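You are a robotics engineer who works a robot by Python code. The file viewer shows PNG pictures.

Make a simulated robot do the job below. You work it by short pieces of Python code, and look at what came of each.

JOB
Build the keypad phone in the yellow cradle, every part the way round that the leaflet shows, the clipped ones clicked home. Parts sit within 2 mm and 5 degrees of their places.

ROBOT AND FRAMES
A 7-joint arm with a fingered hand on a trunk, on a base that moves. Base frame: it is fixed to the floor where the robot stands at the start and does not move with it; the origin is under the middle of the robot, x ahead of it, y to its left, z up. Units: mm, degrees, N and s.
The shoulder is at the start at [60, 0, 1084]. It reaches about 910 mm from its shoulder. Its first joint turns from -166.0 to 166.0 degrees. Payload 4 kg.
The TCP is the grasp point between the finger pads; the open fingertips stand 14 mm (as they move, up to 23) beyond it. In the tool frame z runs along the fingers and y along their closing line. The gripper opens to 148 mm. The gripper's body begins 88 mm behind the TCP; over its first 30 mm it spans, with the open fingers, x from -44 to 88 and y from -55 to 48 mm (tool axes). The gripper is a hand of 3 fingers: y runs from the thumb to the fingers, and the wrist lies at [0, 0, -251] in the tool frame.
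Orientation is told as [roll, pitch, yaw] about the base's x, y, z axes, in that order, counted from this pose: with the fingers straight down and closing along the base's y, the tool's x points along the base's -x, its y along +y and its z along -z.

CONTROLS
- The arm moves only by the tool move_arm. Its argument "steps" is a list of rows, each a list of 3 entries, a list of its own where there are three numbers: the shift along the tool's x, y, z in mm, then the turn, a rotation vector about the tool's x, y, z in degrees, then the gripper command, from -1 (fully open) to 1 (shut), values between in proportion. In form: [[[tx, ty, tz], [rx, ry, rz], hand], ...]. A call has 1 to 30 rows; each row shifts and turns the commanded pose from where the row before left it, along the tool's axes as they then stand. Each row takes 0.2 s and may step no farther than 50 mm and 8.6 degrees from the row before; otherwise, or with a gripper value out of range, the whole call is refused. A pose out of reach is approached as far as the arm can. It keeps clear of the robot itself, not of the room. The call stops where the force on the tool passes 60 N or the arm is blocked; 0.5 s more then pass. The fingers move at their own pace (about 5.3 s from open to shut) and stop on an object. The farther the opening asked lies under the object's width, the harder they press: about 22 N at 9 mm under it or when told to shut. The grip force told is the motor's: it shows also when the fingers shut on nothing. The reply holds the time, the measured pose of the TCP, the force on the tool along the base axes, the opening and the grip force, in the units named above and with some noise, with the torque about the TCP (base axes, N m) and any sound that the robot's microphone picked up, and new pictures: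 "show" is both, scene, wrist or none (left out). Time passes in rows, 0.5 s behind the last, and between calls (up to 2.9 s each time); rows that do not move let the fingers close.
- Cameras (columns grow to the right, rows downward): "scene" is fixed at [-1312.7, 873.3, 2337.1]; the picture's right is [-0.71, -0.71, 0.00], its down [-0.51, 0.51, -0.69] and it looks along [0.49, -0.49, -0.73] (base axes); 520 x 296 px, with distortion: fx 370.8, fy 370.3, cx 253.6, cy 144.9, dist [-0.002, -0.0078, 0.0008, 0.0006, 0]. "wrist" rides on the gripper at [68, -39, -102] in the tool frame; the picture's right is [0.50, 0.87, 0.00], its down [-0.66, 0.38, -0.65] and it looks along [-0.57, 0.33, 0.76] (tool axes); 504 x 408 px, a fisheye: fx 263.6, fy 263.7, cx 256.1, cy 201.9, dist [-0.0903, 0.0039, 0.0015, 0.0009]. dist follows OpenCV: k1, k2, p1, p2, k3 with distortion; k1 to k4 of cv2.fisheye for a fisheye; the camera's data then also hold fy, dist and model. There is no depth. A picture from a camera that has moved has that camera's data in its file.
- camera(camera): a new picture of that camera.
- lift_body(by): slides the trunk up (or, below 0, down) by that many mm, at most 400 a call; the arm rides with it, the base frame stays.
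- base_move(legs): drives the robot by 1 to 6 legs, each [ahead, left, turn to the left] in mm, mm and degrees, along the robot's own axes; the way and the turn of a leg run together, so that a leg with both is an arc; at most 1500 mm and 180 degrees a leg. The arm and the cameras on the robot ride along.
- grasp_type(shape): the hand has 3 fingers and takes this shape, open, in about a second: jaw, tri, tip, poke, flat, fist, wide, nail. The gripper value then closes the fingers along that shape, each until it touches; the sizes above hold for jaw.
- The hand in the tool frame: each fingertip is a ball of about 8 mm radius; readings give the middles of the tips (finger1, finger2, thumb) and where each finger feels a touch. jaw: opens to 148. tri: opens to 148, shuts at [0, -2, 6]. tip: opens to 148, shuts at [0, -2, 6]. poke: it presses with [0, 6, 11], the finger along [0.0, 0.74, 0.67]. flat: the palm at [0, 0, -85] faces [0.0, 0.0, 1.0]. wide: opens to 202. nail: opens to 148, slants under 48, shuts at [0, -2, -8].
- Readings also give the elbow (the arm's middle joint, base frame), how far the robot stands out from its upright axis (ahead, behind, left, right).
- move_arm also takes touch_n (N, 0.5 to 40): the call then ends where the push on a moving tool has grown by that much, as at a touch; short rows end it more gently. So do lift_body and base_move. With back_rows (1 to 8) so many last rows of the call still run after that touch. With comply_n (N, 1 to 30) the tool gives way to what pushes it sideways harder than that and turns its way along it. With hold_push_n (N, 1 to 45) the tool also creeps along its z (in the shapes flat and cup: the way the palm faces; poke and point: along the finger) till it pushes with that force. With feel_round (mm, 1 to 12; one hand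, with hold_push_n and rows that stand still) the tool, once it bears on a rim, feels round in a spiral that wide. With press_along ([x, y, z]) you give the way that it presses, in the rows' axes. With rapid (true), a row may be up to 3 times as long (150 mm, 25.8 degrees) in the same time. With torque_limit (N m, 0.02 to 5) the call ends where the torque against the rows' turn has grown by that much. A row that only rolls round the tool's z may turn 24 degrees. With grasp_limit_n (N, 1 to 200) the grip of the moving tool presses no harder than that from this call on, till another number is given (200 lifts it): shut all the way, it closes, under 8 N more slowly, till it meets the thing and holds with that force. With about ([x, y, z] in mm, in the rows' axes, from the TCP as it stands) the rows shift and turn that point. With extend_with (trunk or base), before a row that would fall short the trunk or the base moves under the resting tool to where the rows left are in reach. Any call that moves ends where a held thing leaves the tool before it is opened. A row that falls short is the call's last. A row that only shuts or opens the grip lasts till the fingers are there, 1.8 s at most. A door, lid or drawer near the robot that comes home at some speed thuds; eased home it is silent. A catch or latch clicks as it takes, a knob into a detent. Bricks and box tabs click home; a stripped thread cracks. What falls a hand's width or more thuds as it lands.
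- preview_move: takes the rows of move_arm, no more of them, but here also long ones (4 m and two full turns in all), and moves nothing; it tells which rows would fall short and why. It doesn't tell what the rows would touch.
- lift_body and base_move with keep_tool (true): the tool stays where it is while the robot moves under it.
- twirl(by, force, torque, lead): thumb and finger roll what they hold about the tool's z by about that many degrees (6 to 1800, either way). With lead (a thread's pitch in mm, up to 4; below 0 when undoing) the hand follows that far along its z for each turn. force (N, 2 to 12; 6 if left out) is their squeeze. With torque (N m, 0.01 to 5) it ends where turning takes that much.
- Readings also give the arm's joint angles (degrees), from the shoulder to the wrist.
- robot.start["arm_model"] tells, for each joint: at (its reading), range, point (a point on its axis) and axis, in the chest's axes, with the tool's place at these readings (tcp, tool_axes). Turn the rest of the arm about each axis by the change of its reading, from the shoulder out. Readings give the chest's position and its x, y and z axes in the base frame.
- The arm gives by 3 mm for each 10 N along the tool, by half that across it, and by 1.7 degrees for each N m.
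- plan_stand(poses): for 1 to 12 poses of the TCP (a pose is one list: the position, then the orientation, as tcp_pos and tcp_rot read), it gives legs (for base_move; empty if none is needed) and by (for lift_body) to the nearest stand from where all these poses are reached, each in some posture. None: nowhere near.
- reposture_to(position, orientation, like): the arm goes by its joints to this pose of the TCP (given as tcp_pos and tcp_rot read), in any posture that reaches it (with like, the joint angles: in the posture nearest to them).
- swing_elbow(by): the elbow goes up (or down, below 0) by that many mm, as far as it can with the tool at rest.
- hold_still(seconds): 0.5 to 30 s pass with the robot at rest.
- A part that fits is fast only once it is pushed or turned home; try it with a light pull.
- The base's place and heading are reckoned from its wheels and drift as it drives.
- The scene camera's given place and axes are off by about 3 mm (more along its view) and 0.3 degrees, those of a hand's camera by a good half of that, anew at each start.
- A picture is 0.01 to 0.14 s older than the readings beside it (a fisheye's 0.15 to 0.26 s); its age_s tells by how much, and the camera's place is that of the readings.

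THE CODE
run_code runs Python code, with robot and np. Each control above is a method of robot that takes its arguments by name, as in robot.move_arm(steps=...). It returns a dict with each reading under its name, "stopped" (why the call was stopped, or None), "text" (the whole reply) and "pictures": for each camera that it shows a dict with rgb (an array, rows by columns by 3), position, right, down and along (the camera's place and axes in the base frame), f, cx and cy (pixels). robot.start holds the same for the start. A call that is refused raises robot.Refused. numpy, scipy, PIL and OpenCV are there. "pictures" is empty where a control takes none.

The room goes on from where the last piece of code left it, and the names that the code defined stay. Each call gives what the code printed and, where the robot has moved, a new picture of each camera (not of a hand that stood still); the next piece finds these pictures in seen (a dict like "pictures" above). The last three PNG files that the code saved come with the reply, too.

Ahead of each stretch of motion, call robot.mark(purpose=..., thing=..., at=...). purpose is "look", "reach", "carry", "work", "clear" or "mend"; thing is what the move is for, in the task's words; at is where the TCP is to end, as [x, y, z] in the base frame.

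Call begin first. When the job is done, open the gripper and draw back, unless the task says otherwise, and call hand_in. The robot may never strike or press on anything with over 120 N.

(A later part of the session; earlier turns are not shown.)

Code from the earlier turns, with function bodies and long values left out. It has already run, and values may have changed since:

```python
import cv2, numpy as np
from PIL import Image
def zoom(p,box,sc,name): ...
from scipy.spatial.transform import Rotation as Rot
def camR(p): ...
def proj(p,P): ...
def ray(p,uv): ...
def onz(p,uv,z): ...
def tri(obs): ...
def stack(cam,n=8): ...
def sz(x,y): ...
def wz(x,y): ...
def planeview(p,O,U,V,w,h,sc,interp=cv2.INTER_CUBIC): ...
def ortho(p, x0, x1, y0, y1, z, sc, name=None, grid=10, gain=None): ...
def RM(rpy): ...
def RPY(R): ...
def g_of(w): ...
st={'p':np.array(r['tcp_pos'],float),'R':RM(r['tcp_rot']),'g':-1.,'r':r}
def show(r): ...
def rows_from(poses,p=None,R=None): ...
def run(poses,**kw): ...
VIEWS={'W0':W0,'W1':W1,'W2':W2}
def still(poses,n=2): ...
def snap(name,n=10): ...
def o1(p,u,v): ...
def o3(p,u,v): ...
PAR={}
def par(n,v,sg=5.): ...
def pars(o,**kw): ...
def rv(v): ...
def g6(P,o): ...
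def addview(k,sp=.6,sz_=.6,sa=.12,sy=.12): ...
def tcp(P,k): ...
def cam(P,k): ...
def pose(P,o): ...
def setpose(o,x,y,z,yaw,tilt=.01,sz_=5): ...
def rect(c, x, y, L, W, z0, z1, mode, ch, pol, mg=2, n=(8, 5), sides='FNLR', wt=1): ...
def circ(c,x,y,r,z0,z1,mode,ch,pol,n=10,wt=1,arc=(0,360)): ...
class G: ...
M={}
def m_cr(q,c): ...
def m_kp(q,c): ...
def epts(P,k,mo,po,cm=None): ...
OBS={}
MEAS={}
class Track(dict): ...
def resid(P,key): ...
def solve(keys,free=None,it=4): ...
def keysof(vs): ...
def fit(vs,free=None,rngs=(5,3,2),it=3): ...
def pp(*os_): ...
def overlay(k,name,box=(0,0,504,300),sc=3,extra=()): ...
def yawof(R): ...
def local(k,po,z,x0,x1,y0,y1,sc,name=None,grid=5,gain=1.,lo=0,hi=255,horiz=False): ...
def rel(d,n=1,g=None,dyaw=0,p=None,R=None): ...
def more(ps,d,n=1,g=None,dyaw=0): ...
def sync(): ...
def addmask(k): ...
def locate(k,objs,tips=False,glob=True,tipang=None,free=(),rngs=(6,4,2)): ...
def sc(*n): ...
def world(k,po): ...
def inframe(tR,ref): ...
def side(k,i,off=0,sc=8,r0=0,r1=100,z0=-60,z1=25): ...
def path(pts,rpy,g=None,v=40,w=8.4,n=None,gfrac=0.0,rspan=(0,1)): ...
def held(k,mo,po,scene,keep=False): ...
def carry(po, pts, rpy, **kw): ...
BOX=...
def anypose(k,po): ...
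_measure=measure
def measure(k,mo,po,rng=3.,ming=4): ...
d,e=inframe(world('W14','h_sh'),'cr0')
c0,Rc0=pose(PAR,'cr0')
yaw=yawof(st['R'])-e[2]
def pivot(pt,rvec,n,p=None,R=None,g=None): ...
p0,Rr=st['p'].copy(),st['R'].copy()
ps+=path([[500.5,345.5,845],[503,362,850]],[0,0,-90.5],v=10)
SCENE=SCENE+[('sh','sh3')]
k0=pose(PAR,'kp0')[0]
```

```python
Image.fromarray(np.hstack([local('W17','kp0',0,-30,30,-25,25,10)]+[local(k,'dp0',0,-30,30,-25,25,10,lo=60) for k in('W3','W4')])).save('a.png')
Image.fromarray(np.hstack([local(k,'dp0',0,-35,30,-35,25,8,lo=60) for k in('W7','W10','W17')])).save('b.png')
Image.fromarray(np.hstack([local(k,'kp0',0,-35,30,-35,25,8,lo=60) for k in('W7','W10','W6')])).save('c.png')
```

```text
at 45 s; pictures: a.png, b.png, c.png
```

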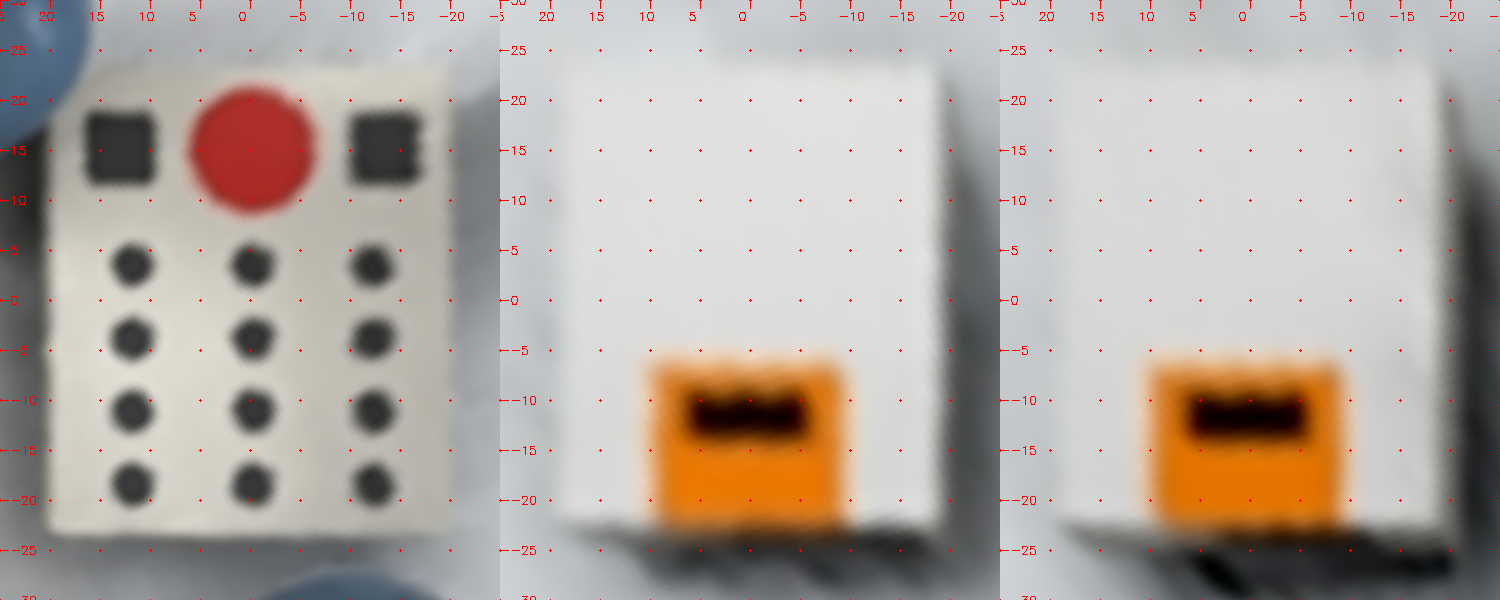

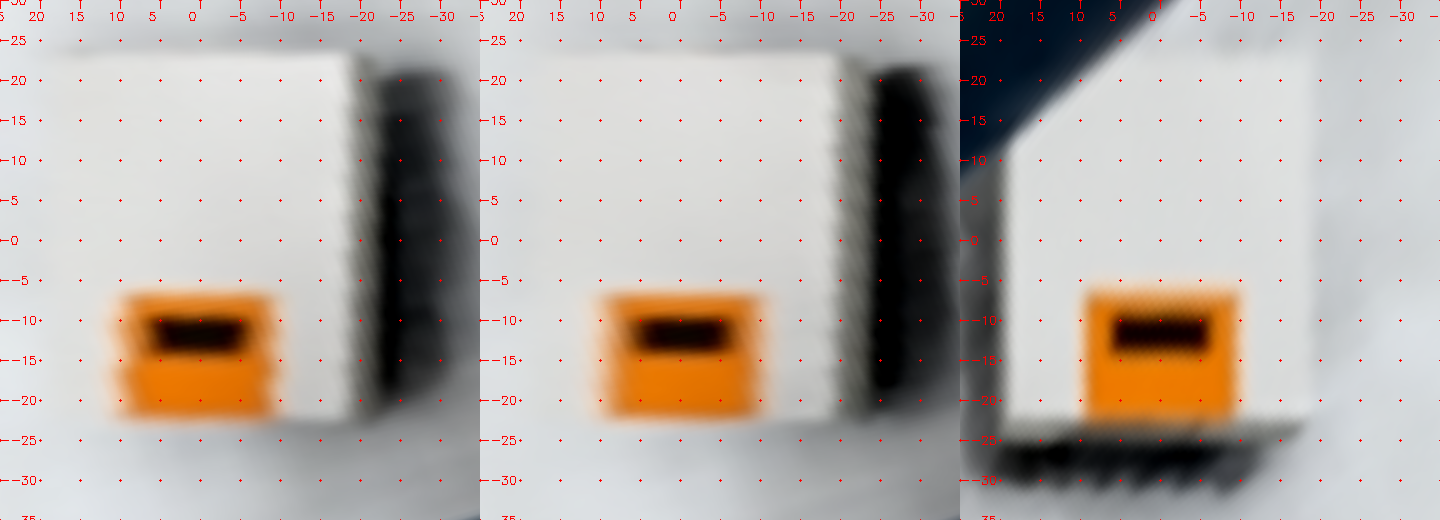

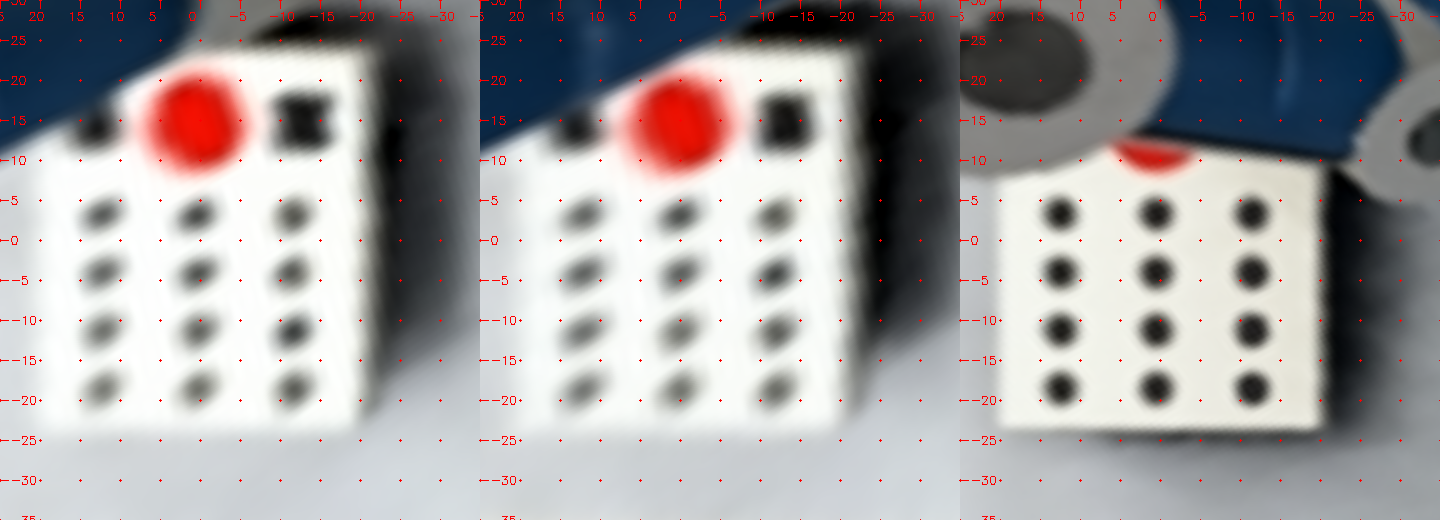

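```python
pars('kp',dx=(-18.5,.3),dy=(12,.2),dp=(7.3,.1),dr=(2.15,.2),sx=(15,.3),sy=(13.2,.3),ss=(7.2,.3))
def m_kp(q,c):
    o=rect(c,0,0,q.L,q.W,0,0,'top','R',-1,mg=3,n=(6,5),wt=.6)+circ(c,q.rx,0,q.rr,0,0,'top','G',1,n=8)
    for sg in(1,-1): o+=rect(c,q.sx,sg*q.sy,q.ss,q.ss,0,0,'top','G',1,mg=1.8,n=(1,1))
    w=.8 if np.linalg.norm(c)<175 and c[2]/np.linalg.norm(c)>.6 else 0
    for i in range(4):
        for j in(-1,0,1): o+=circ(c,q.dx+i*q.dp,j*q.dy,q.dr,0,0,'top','G',1,n=4,wt=w)
    return o
M['kp']=m_kp
pars('dp',L=(46,.5),W=(38,.5),oL=(16.3,1),cx=(-11.7,1),cL=(4.2,.5),cW=(12,.5),cz=(.3,.3))
M['dp']=lambda q,c: rect(c,0,0,q.L,q.W,0,0,'top','R',-1,mg=3,n=(6,5),sides='FRL',wt=.6)+rect(c,-q.L/2+q.oL/2,0,q.oL,q.oW,0,q.oz,'top','B',1,mg=2,n=(3,3),sides='FLR')+rect(c,-q.L/2+q.oL/2,0,q.oL,q.oW,0,q.oz,'top','RB',-1,mg=2,n=(3,3),sides='N',wt=.6)+rect(c,q.cx,0,q.cL,q.cW,0,q.cz,'top','R',1,mg=1.3,n=(1,3))
fit(list(OBS),rngs=(2,2)); pp('kp','kp0','dp','dp0'); st['t'],st['Rt']=tcp(PAR,'W17'); sync()
k0=pose(PAR,'kp0')[0]; yaw=PAR['kp0.c']-90
ps=path([[k0[0],k0[1],812]],[0,0,yaw],n=3); ps=more(ps,[0,0,-6],6)
r=run(ps,touch_n=2)
r=run(still(rel([0,0,-4.4],2,g=g_of(44)),3),grasp_limit_n=3.5)
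snap('W18'); setpose('h_kp',0,0,8.5,90,tilt=3); held('W18','kp','h_kp',sc('cr','sh','dp')); zoom(VIEWS['W18'],(160,100,410,290),5,'a.png')
```

```text
fit (2348, 0.084)
kp L=46.79(0.20) W=40.25(0.15) rx=14.84(0.11) rr=6.22(0.05) dx=-18.53(0.10) dy=11.96(0.04) dp=7.27(0.03) dr=2.11(0.02) sx=14.97(0.11) sy=13.16(0.07) ss=7.32(0.10)
kp0 x=506.89(0.30) y=520.57(0.31) z=813.42(0.42) a=0.00(0.01) b=-0.00(0.01) c=0.78(0.13)
dp L=45.66(0.17) W=37.62(0.20) ox=-14.82(2.79) oL=15.81(0.11) oW=19.13(0.11) oz=0.28(0.11) cx=-12.27(0.09) cL=4.83(0.09) cW=12.42(0.15) cz=0.36(0.11)
dp0 x=601.21(0.33) y=521.70(0.33) z=812.24(0.43) a=-0.00(0.01) b=-0.00(0.01) c=3.58(0.26)
time_s: 47.0 | tcp_pos: [505.9, 520.5, 809.4] | tcp_rot: [0.2, -0.1, -89.2] | wrist_force: [-0.3, 0.6, 0.6] | wrist_torque: [-0.02, 0.03, 0.03] | width: 56.0 | grip_force: 0.1 | fingertips: [[31.3, 18.7, -3.8], [-31.2, 17.5, -3.0], [0.4, -35.4, -3.6]] | touch: [-, -, [0.5, -34.4, 4.8]] | joint angles: [-33.9, 46.0, -12.5, 97.5, 14.5, 38.0, 12.6] | joints allow a turn about the tool's z of: [190.0, -240.0] | stopped in row 9: the force on the tool changed by as much as was asked; the commanded pose now lies on the row's line, as far along as the tool got
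time_s: 48.3 | tcp_pos: [507.9, 519.9, 804.8] | tcp_rot: [0.2, -0.1, -89.2] | wrist_force: [0.1, 0.6, -0.1] | mean force: [0.07, -0.2, 0.48] | wrist_torque: [-0.04, 0.0, -0.01] | width: 47.3 | grip_force: 3.6 | fingertips: [[25.7, 15.7, -9.1], [-26.4, 15.1, -9.2], [-0.2, -31.3, -7.5]] | touch: [[20.1, 14.1, -9.8], [-20.0, 15.0, -8.8], [0.3, -24.1, -9.1]] | joint angles: [-33.8, 46.4, -12.4, 97.5, 14.6, 37.5, 12.5] | joints allow a turn about the tool's z of: [190.0, -240.0]
fit (114, 0.071)
W18 tcp [507.31 520.4  804.96] [  0.06  -0.15 -89.21] cmd [505.9 520.5 805. ] [  0.2  -0.1 -89.2] vis-read [-0.61  0.04 -0.34  0.01  0.06  0.  ]
h_kp x=0.36(0.15) y=-0.38(0.09) z=9.51(0.20) a=0.16(0.25) b=0.13(0.24) c=88.82(0.15)
world [506.92 520.06 814.47] [ 0.01  0.07 -0.39]
at 48 s; pictures: scene, wrist, a.png
```

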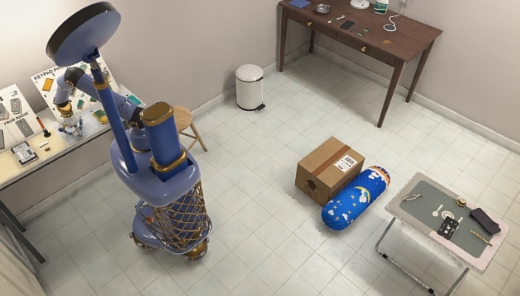

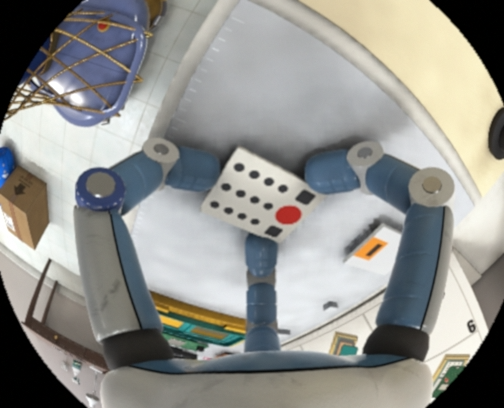

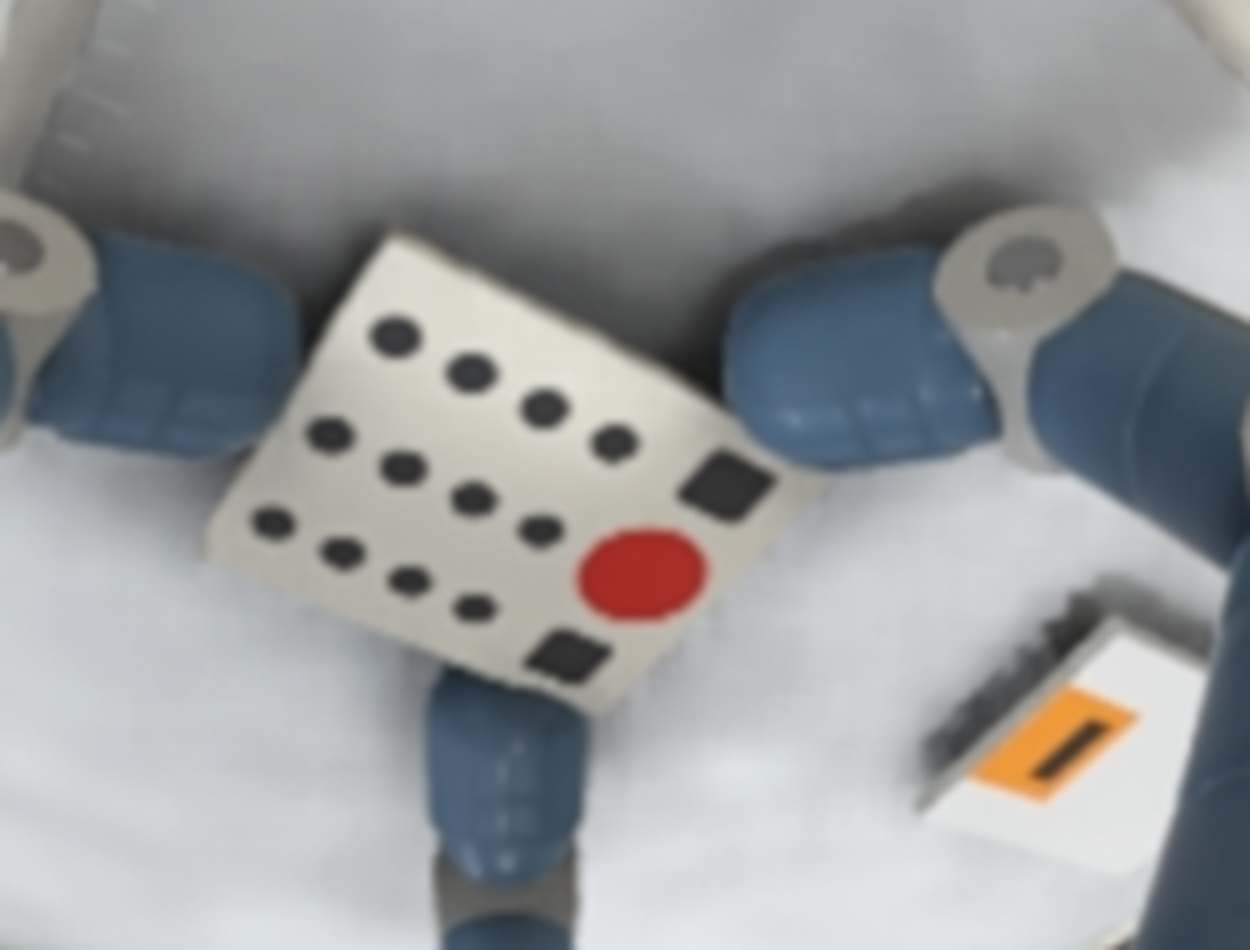

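```python
SCENE=[a for a in SCENE if a[0]!='kp']
def seat(x,y=0,ref='sh3'):
    t,R=pose(PAR,ref); return t+rv([0,0,PAR[ref+'.c']])@np.array([x,y,0.])
tg=seat(PAR['sh.ox']); print(tg); yaw=PAR['sh3.c']-PAR['h_kp.c']
robot.mark(purpose="carry",thing="keypad",at=[float(tg[0]),float(tg[1]),819])
r=run(still(carry('h_kp',[[507,520,862],[tg[0],tg[1],862],[tg[0],tg[1],835]],[0,0,yaw],v=22),3))
snap('W19')
if not r['stopped']:
    locate('W19',sc('cr','sh','bd','fr','cv','bt')+[('kp','h_kp')])
    pp('h_kp','sh3','cr0'); print(inframe(world('W19','h_kp'),'sh3')); overlay('W19','a.png',(130,70,410,330),5)
```

```text
[502.08 345.36 812.78]
time_s: 51.2 | tcp_pos: [502.5, 344.9, 824.6] | tcp_rot: [0.2, -0.1, -89.2] | wrist_force: [0.3, 0.1, -0.1] | mean force: [-0.29, 0.03, -0.27] | wrist_torque: [-0.02, -0.01, 0.0] | width: 47.0 | grip_force: 3.7 | fingertips: [[25.4, 13.5, -8.8], [-25.9, 14.0, -8.6], [-0.2, -31.3, -7.5]] | touch: [[19.9, 13.3, -8.2], [-19.5, 14.0, -8.8], [-0.1, -24.2, -9.4]] | joint angles: [-13.2, 38.6, -11.7, 109.1, 13.1, 33.4, -8.1] | joints allow a turn about the tool's z of: [220.0, -220.0]
fit (207, 0.114)
fit (2555, 0.085)
W19 tcp [502.85 345.75 823.69] [  0.17  -0.11 -89.32] cmd [502.46 345.72 825.49] [  0.     0.   -89.53] vis-read [ 0.02  0.27 -0.49 -0.   -0.05 -0.12]
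h_kp x=0.48(0.26) y=-0.45(0.21) z=9.98(0.36) a=0.24(0.28) b=1.74(0.24) c=88.86(0.17)
sh3 x=528.74(0.28) y=345.00(0.28) z=812.91(0.43) a=0.45(0.17) b=0.26(0.15) c=-0.78(0.14)
cr0 x=528.95(0.26) y=344.89(0.26) z=802.95(0.42) a=-0.00(0.01) b=-0.00(0.01) c=-0.49(0.09)
(array([-26.46,   0.09,  20.64]), array([-0.31,  1.31,  0.3 ]))
at 51 s; pictures: scene, wrist, a.png
```

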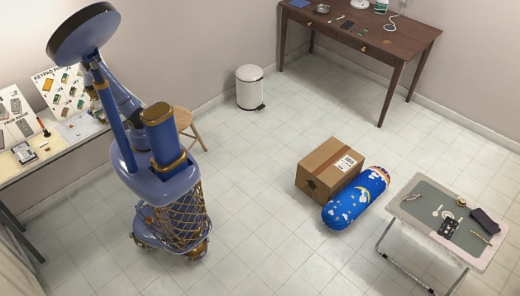

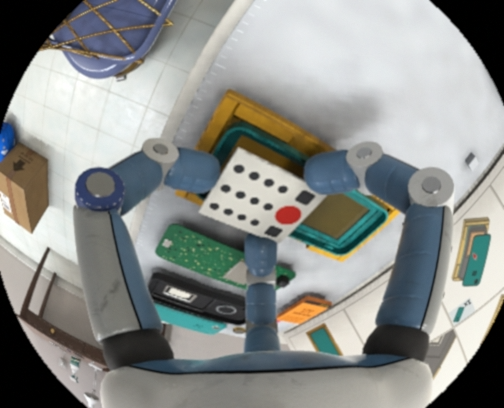

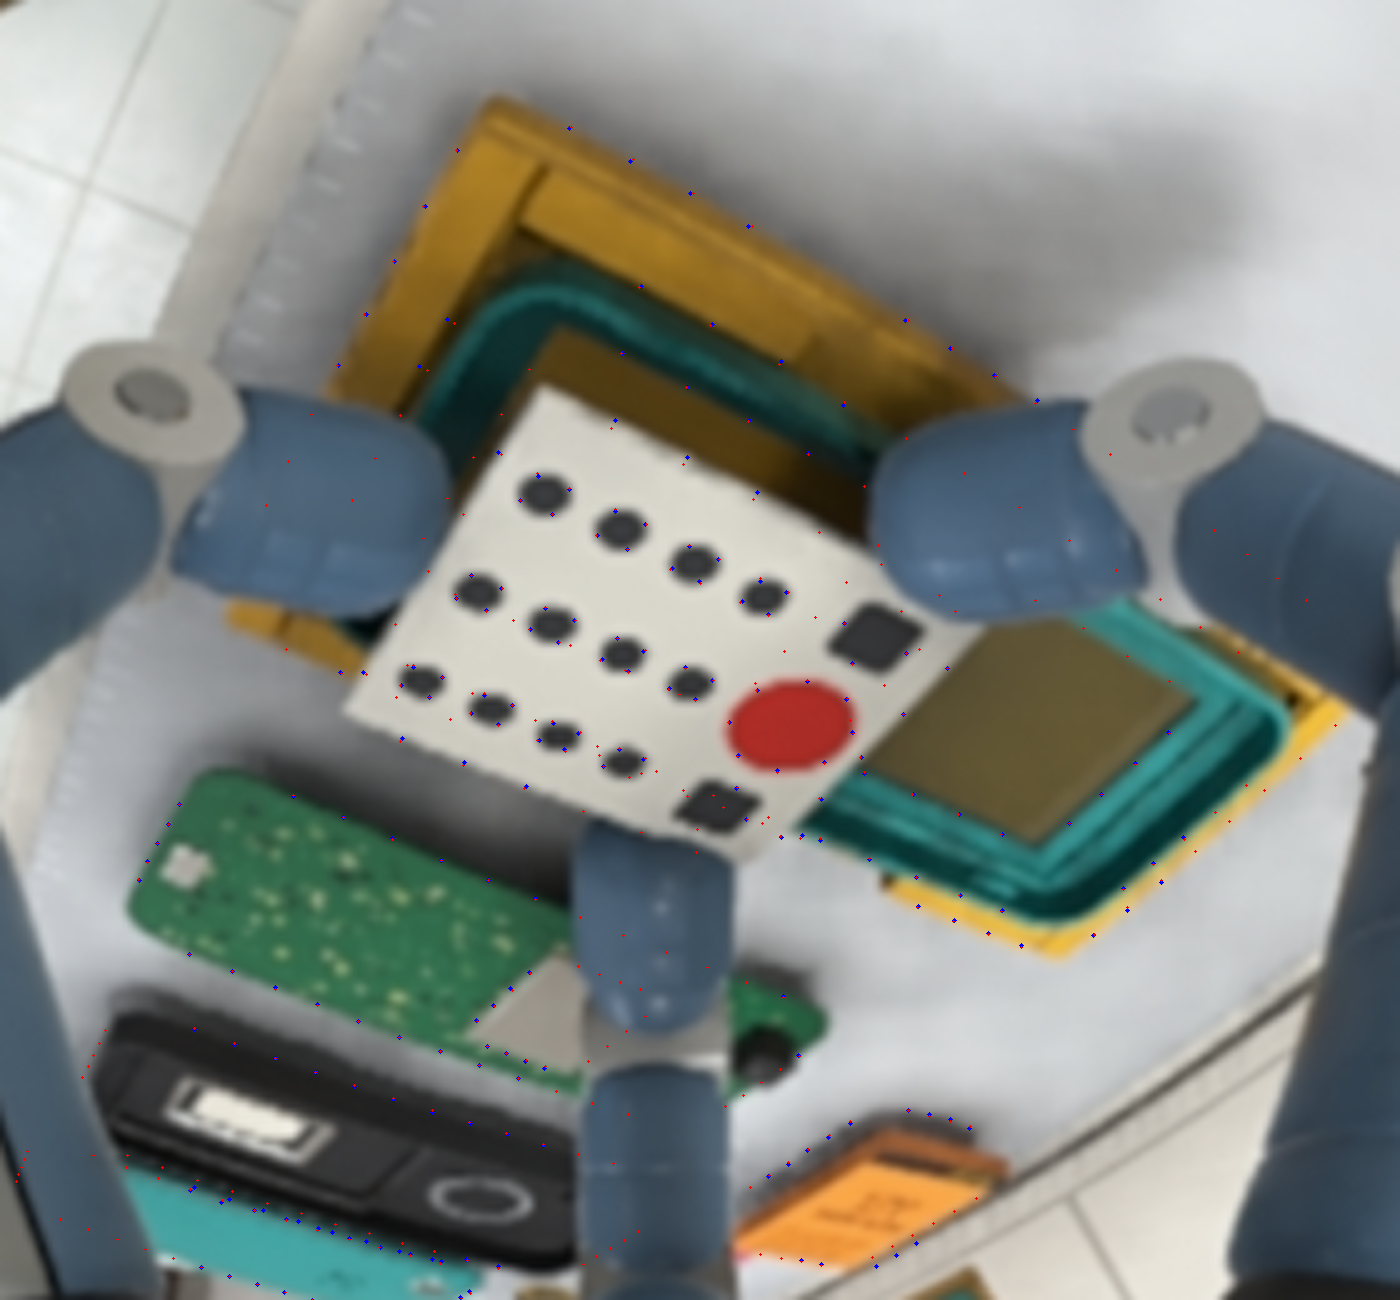

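```python
def err(k,po,x,y=0,ref='sh3'):
    t,R=world(k,po); tg=seat(x,y,ref); e=Rot.from_matrix(R).as_euler('xyz',degrees=True); dy=(PAR[ref+'.c']-e[2]+180)%360-180
    print('to go',(tg-t)[:2],'dyaw %.2f'%dy,'height over shell bottom %.2f'%(t[2]-tg[2]),'tilt',e[:2]); return (tg-t)*[1,1,0],dy
d,dy=err('W19','h_kp',-27.2)
ps=rel(d+[0,0,-1.5],1,dyaw=dy); ps=more(ps,[0,0,-5],6)
r=run(ps,touch_n=1.5)
snap('W20'); held('W20','kp','h_kp',sc('cr','sh','bd','fr','cv','bt')); d,dy=err('W20','h_kp',-27.2)
```

```text
to go [-0.83  0.08] dyaw -0.31 height over shell bottom 20.76 tilt [0.13 1.57]
time_s: 52.9 | tcp_pos: [501.7, 345.0, 821.2] | tcp_rot: [0.1, 0.0, -89.8] | wrist_force: [0.5, -1.6, 1.5] | wrist_torque: [-0.02, 0.04, 0.01] | width: 46.9 | grip_force: 2.9 | fingertips: [[25.4, 13.5, -8.8], [-25.9, 14.0, -8.6], [-0.1, -31.2, -7.3]] | touch: [[19.1, 14.9, -8.9], [-20.1, 14.4, -9.1], [2.8, -27.3, -3.0]] | joint angles: [-13.2, 39.0, -11.7, 109.2, 13.3, 33.1, -7.7] | joints allow a turn about the tool's z of: [220.0, -230.0] | stopped in row 6: the force on the tool changed by as much as was asked; the commanded pose now lies on the row's line, as far along as the tool got
fit (201, 0.105)
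W20 tcp [501.83 345.96 819.95] [  0.03  -0.16 -89.82] cmd [501.7 345.  821.2] [  0.1   0.  -89.8] vis-read [-0.13  0.23 -1.5  -0.08 -0.03 -0.02]
h_kp x=0.29(0.15) y=-0.36(0.09) z=10.17(0.19) a=0.02(0.24) b=1.54(0.21) c=89.05(0.13)
world [501.47 345.69 830.12] [-0.14  1.51 -0.77]
to go [ 0.07 -0.33] dyaw -0.01 height over shell bottom 17.21 tilt [-0.14  1.51]
at 53 s; pictures: scene, wrist
```

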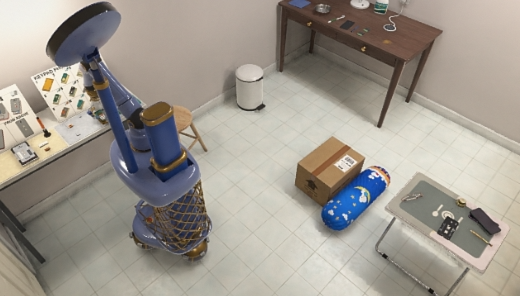

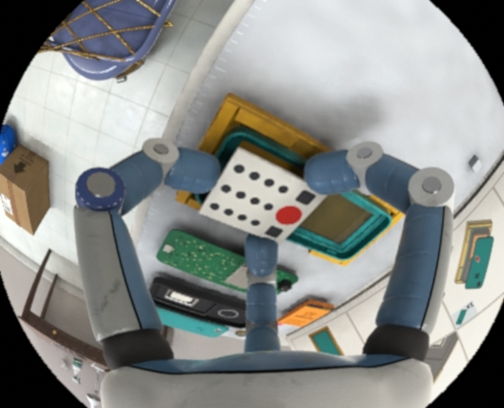

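```python
robot.mark(purpose="clear",thing="keypad",at=[502,345.6,828])
ps=rel([0,-0.3,0.8],1,g=g_of(55)); ps=more(ps,[0,0,2],1); ps=more(ps,[0,0,6],2)
r=run(still(ps,2))
snap('W21'); tg=seat(-26.8); setpose('kp1',tg[0],tg[1],815.8,-0.8,tilt=4)
locate('W21',sc('cr','sh','bd','fr','cv','bt')+[('kp','kp1')],free={'kp1'},rngs=(4,3,2)); pp('kp1','sh3'); print(inframe(pose(PAR,'kp1'),'sh3')); overlay('W21','a.png',(150,70,410,290),5)
```

```text
time_s: 55.3 | tcp_pos: [501.3, 343.2, 829.9] | tcp_rot: [0.2, 0.0, -89.8] | wrist_force: [-0.1, 0.0, 0.6] | mean force: [-0.37, 0.22, 0.23] | wrist_torque: [-0.03, -0.01, 0.03] | width: 54.3 | grip_force: 0.0 | fingertips: [[31.5, 16.4, -3.1], [-30.0, 17.5, -4.2], [-0.5, -35.5, -4.6]] | joint angles: [-13.3, 37.8, -12.0, 109.5, 13.0, 33.9, -7.6] | joints allow a turn about the tool's z of: [220.0, -230.0]
fit (146, 0.124)
fit (2710, 0.088)
W21 tcp [501.53 344.71 828.62] [  0.24  -0.1  -89.83] cmd [501.83 345.66 828.75] [  0.03  -0.16 -89.82] vis-read [-0.12  0.54 -0.83 -0.01 -0.08 -0.06]
kp1 x=501.94(-1.00) y=345.36(-1.00) z=815.80(-1.00) a=0.00(-1.00) b=0.00(-1.00) c=-0.80(-1.00)
sh3 x=528.30(0.27) y=345.25(0.26) z=813.41(0.41) a=0.44(0.16) b=0.47(0.13) c=-0.77(0.12)
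(array([-26.38,  -0.23,   2.18]), array([-0.44, -0.47, -0.03]))
at 55 s; pictures: scene, wrist, a.png
```

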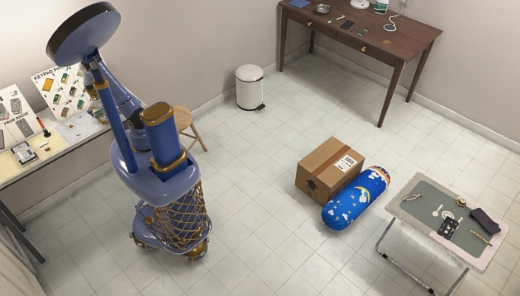

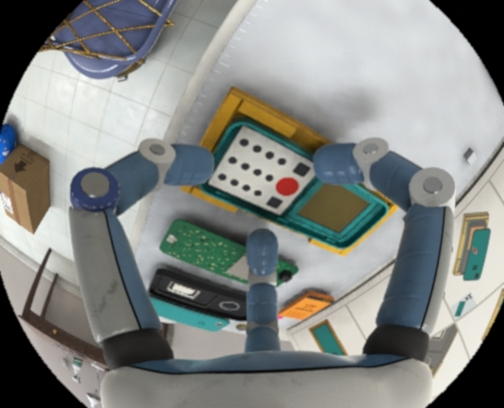

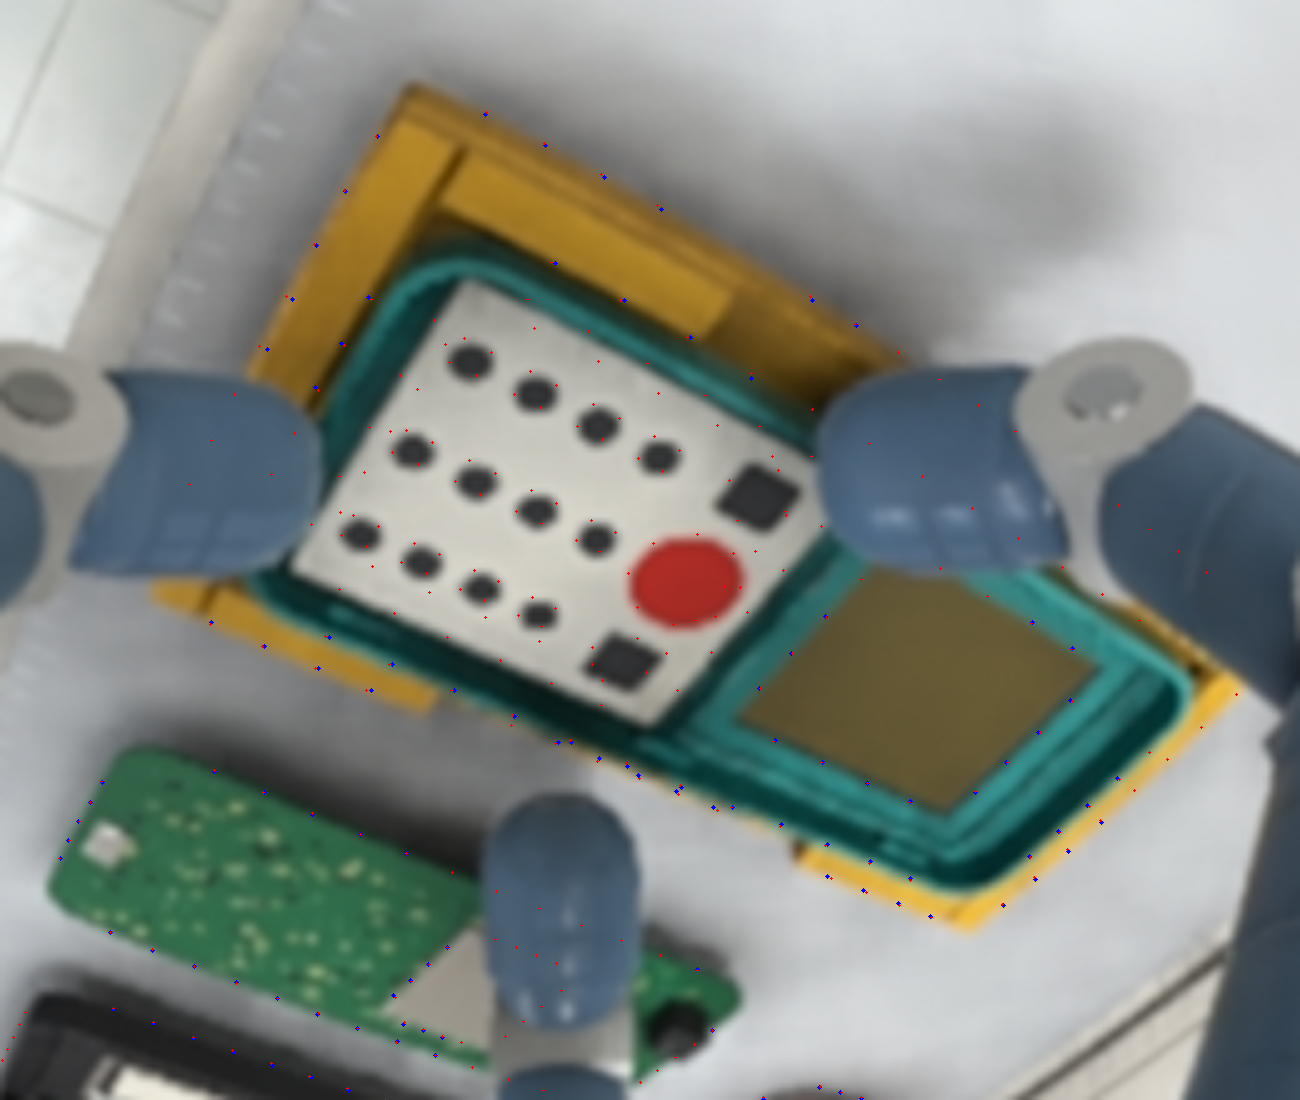

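```python
def facing(c,L,W):
    f=''.join(sd for sd,v in(('F',c[0]>L/2),('N',c[0]<-L/2),('L',c[1]>W/2),('R',c[1]<-W/2)) if v); return f
def rectw(c,x,y,L,W,z0,z1,mode,ch,pol,use,wt=1,**kw):
    o=[]
    for sd in kw.pop('sides','FNLR'): o+=rect(c,x,y,L,W,z0,z1,mode,ch,pol,sides=sd,wt=wt if sd in use else 0,**kw)
    return o
pars('sh',w=(1.6,.3))
def m_shin(q,c,inner=True):
    f=facing(c,q.L,q.W); b=''.join(a for a in'FNLR' if a not in f)
    o=rectw(c,0,0,q.L,q.W,0,q.H,'top','R',1,b,mg=9,n=(12,5))
    o+=rectw(c,0,0,q.L,q.W,0,q.H,'top','G',-1,f,wt=.5,mg=9,n=(12,5))
    if inner:
        o+=rectw(c,0,0,q.L-2*q.w,q.W-2*q.w,0,q.H,'top','GR',1,b,wt=.4,mg=9,n=(12,5))
        o+=rect(c,q.wx,0,q.wL,q.wW,0,q.wz,'top','GR',1,mg=3,n=(5,5),wt=.7)
    return o
M['sh_in']=m_shin
INSIDE={'sh':('kp','dp','bd','fr','cv'),'cr':('sh','kp','dp','bd','fr'),'fr':('sp','sm','bt')}
def measure(k,mo,po,rng=3.,ming=4):
    _measure(k,mo,po,rng,ming); m=MEAS[k,mo,po]; m=m[m[:,5]>0]; MEAS[k,mo,po]=m
    if mo=='tips' or not len(m): return
    c=cam(PAR,k)['position']; A=epts(PAR,k,mo,po)[0][m[:,0].astype(int)]; ok=np.ones(len(m),bool)
    for mo2,po2 in list(OBS[k])+VIEWS[k].get('occ',[]):
        b=mo2.split('_')[0]
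        if po2==po or b not in BOX or po.startswith('h_'): continue
        L,W,z0,z1=BOX[b](G(PAR,b)); t,R=anypose(k,po2)
        if mo.split('_')[0] in INSIDE.get(b,()) and not po2.startswith('h_') and abs(anypose(k,po)[0][1]-t[1])<12 and abs(anypose(k,po)[0][0]-t[0])<45: continue
        cc=R.T@(c-t); AA=(A-t)@R; e=1.2
        lo=np.array([-L/2-e,-W/2-e,z0]); hi=np.array([L/2+e,W/2+e,z1]); d=AA-cc
        t0=(lo-cc)/d; t1=(hi-cc)/d; tn=np.minimum(t0,t1).max(1); tf=np.maximum(t0,t1).min(1)
        ok&=~((tn<tf)&(tn<1))
    MEAS[k,mo,po]=m[ok]
for k in OBS: OBS[k]=[('sh_in',po) if po=='sh3' else (mo,po) for mo,po in OBS[k]]
setpose('sh3',528.8,345,812.6,-.7,tilt=1); setpose('sh4',528.8,345,812.6,-.7,tilt=1)
OBS['W21']=[('sh_in','sh4') if po=='sh3' else (mo,po) for mo,po in OBS['W21']]
SCENE=[a for a in SCENE if a[0]!='sh']+[('sh_in','sh4'),('kp','kp1')]
def sc(*n): return [a for a in SCENE if a[0].split('_')[0] in n]
fit(['W21'],free={'kp1','sh4'},rngs=(4,3,2)); fit(list(OBS),rngs=(2,2))
pp('sh','sh3','sh4','kp1','cr','cr0'); print(inframe(pose(PAR,'kp1'),'sh4'),inframe(pose(PAR,'kp1'),'sh3')); overlay('W21','a.png',(150,70,410,290),5)
```

```text
fit (123, 0.102)
fit (2567, 0.1)
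sh L=111.41(0.20) W=47.23(0.10) H=6.57(0.10) ox=-26.73(0.06) oL=41.53(0.12) oW=34.68(0.10) t=1.31(0.17) wx=24.99(0.07) wL=37.59(0.11) wW=31.53(0.11) wz=1.14(0.11) w=1.72(0.27)
sh3 x=528.80(0.30) y=344.92(0.30) z=812.99(0.45) a=0.39(0.19) b=0.32(0.18) c=-0.64(0.17)
sh4 x=528.24(0.35) y=345.05(0.37) z=813.01(0.57) a=-0.15(0.41) b=0.29(0.27) c=-0.34(0.23)
kp1 x=502.12(0.29) y=345.09(0.32) z=815.95(0.50) a=0.50(0.32) b=-0.18(0.31) c=-0.30(0.18)
cr L=126.83(0.25) W=63.08(0.15) hb=8.51(0.23) ht=12.77(0.20) G=53.47(4.70) Li=116.00(-1.00) Wi=50.00(-1.00)
cr0 x=528.98(0.25) y=344.96(0.25) z=803.18(0.41) a=-0.00(0.01) b=-0.00(0.01) c=-0.43(0.09)
(array([-26.13,  -0.12,   2.81]), array([ 0.65, -0.47,  0.04])) (array([-26.69,  -0.1 ,   2.82]), array([ 0.11, -0.49,  0.34]))
at 55 s; pictures: a.png
```

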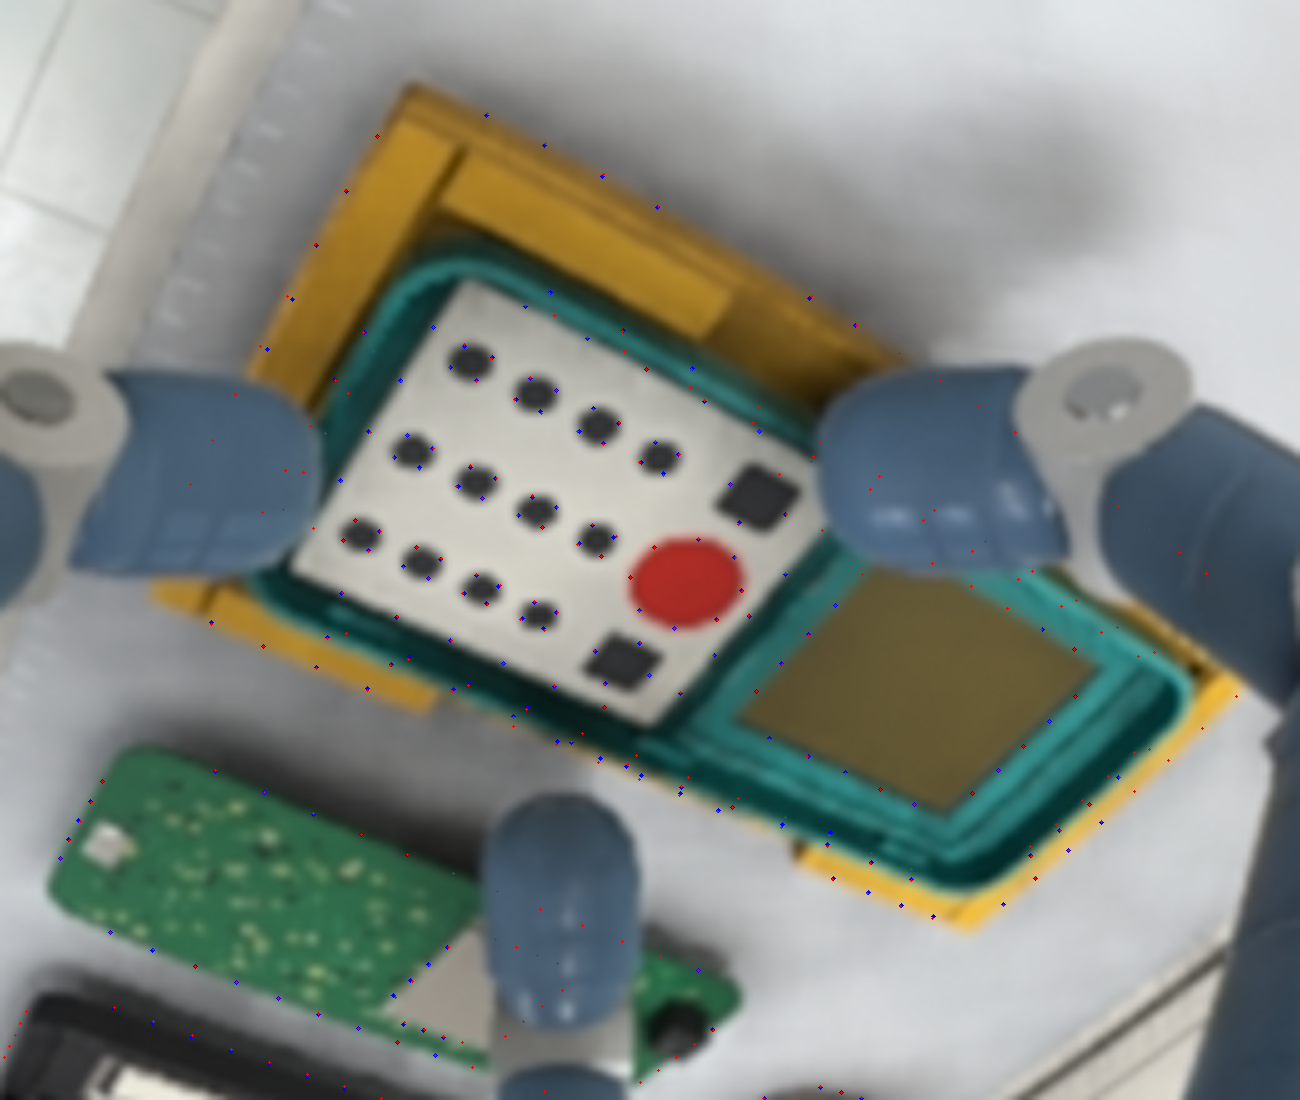

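```python
def wallview(k,y,x0,x1,z0,z1,sc,ref='cr0',hi=255,lines=()):
    cm=cam(PAR,k); cm['f32']=np.clip(cm['f32']/hi*255,0,255).astype(np.float32); t,R=pose(PAR,ref); R=rv([0,0,PAR[ref+'.c']]); t=t*[1,1,0]
    im=planeview(cm,t+R@np.array([x0,y,z1]),R[:,0],-R[:,2],x1-x0,z1-z0,sc).copy()
    for z in range(z0,z1+1,2):
        v=int((z1-z)*sc); cv2.putText(im,str(z),(0,v+4),0,.35,(255,0,0))
        for x in range(x0+10,x1,10): cv2.circle(im,(int((x-x0)*sc),v),1,(255,0,0),-1)
    return im
Image.fromarray(np.vstack([wallview(k,31.8,-70,70,798,828,10) for k in('W17','W18','W4','W6')])).save('a.png')
Image.fromarray(np.vstack([wallview(k,23.7,-70,70,798,828,10) for k in('W17','W18','W16')])).save('b.png')
zoom(VIEWS['W7'],(270,0,504,190),6,'c.png')
pp('sh0','sh1','sh2','kp0','dp0','bd0','fr0','cv0','bt0')
```

```text
sh0 x=551.91(0.25) y=433.66(0.23) z=802.87(0.42) a=-0.00(0.01) b=0.00(0.01) c=173.23(0.09)
sh1 x=551.30(0.25) y=433.39(0.23) z=803.32(0.41) a=0.00(0.01) b=-0.00(0.01) c=172.64(0.10)
sh2 x=551.68(0.25) y=434.01(0.26) z=803.49(0.43) a=0.00(0.01) b=-0.00(0.01) c=172.94(0.13)
kp0 x=506.83(0.28) y=520.30(0.30) z=813.72(0.40) a=0.00(0.01) b=-0.00(0.01) c=0.80(0.13)
dp0 x=601.02(0.32) y=521.43(0.32) z=812.58(0.42) a=-0.00(0.01) b=-0.00(0.01) c=3.60(0.25)
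bd0 x=523.54(0.33) y=260.15(0.35) z=809.16(0.43) a=0.00(0.01) b=0.00(0.01) c=-3.59(0.15)
fr0 x=529.03(0.40) y=191.91(0.42) z=807.73(0.43) a=-0.00(0.01) b=0.00(0.01) c=-1.36(0.17)
cv0 x=522.76(0.50) y=125.78(0.52) z=809.89(0.48) a=0.00(0.01) b=0.00(0.01) c=-1.28(0.25)
bt0 x=626.67(0.43) y=223.38(0.42) z=801.51(0.45) a=-0.00(0.01) b=0.00(0.01) c=89.29(0.29)
at 55 s; pictures: a.png, b.png, c.png
```

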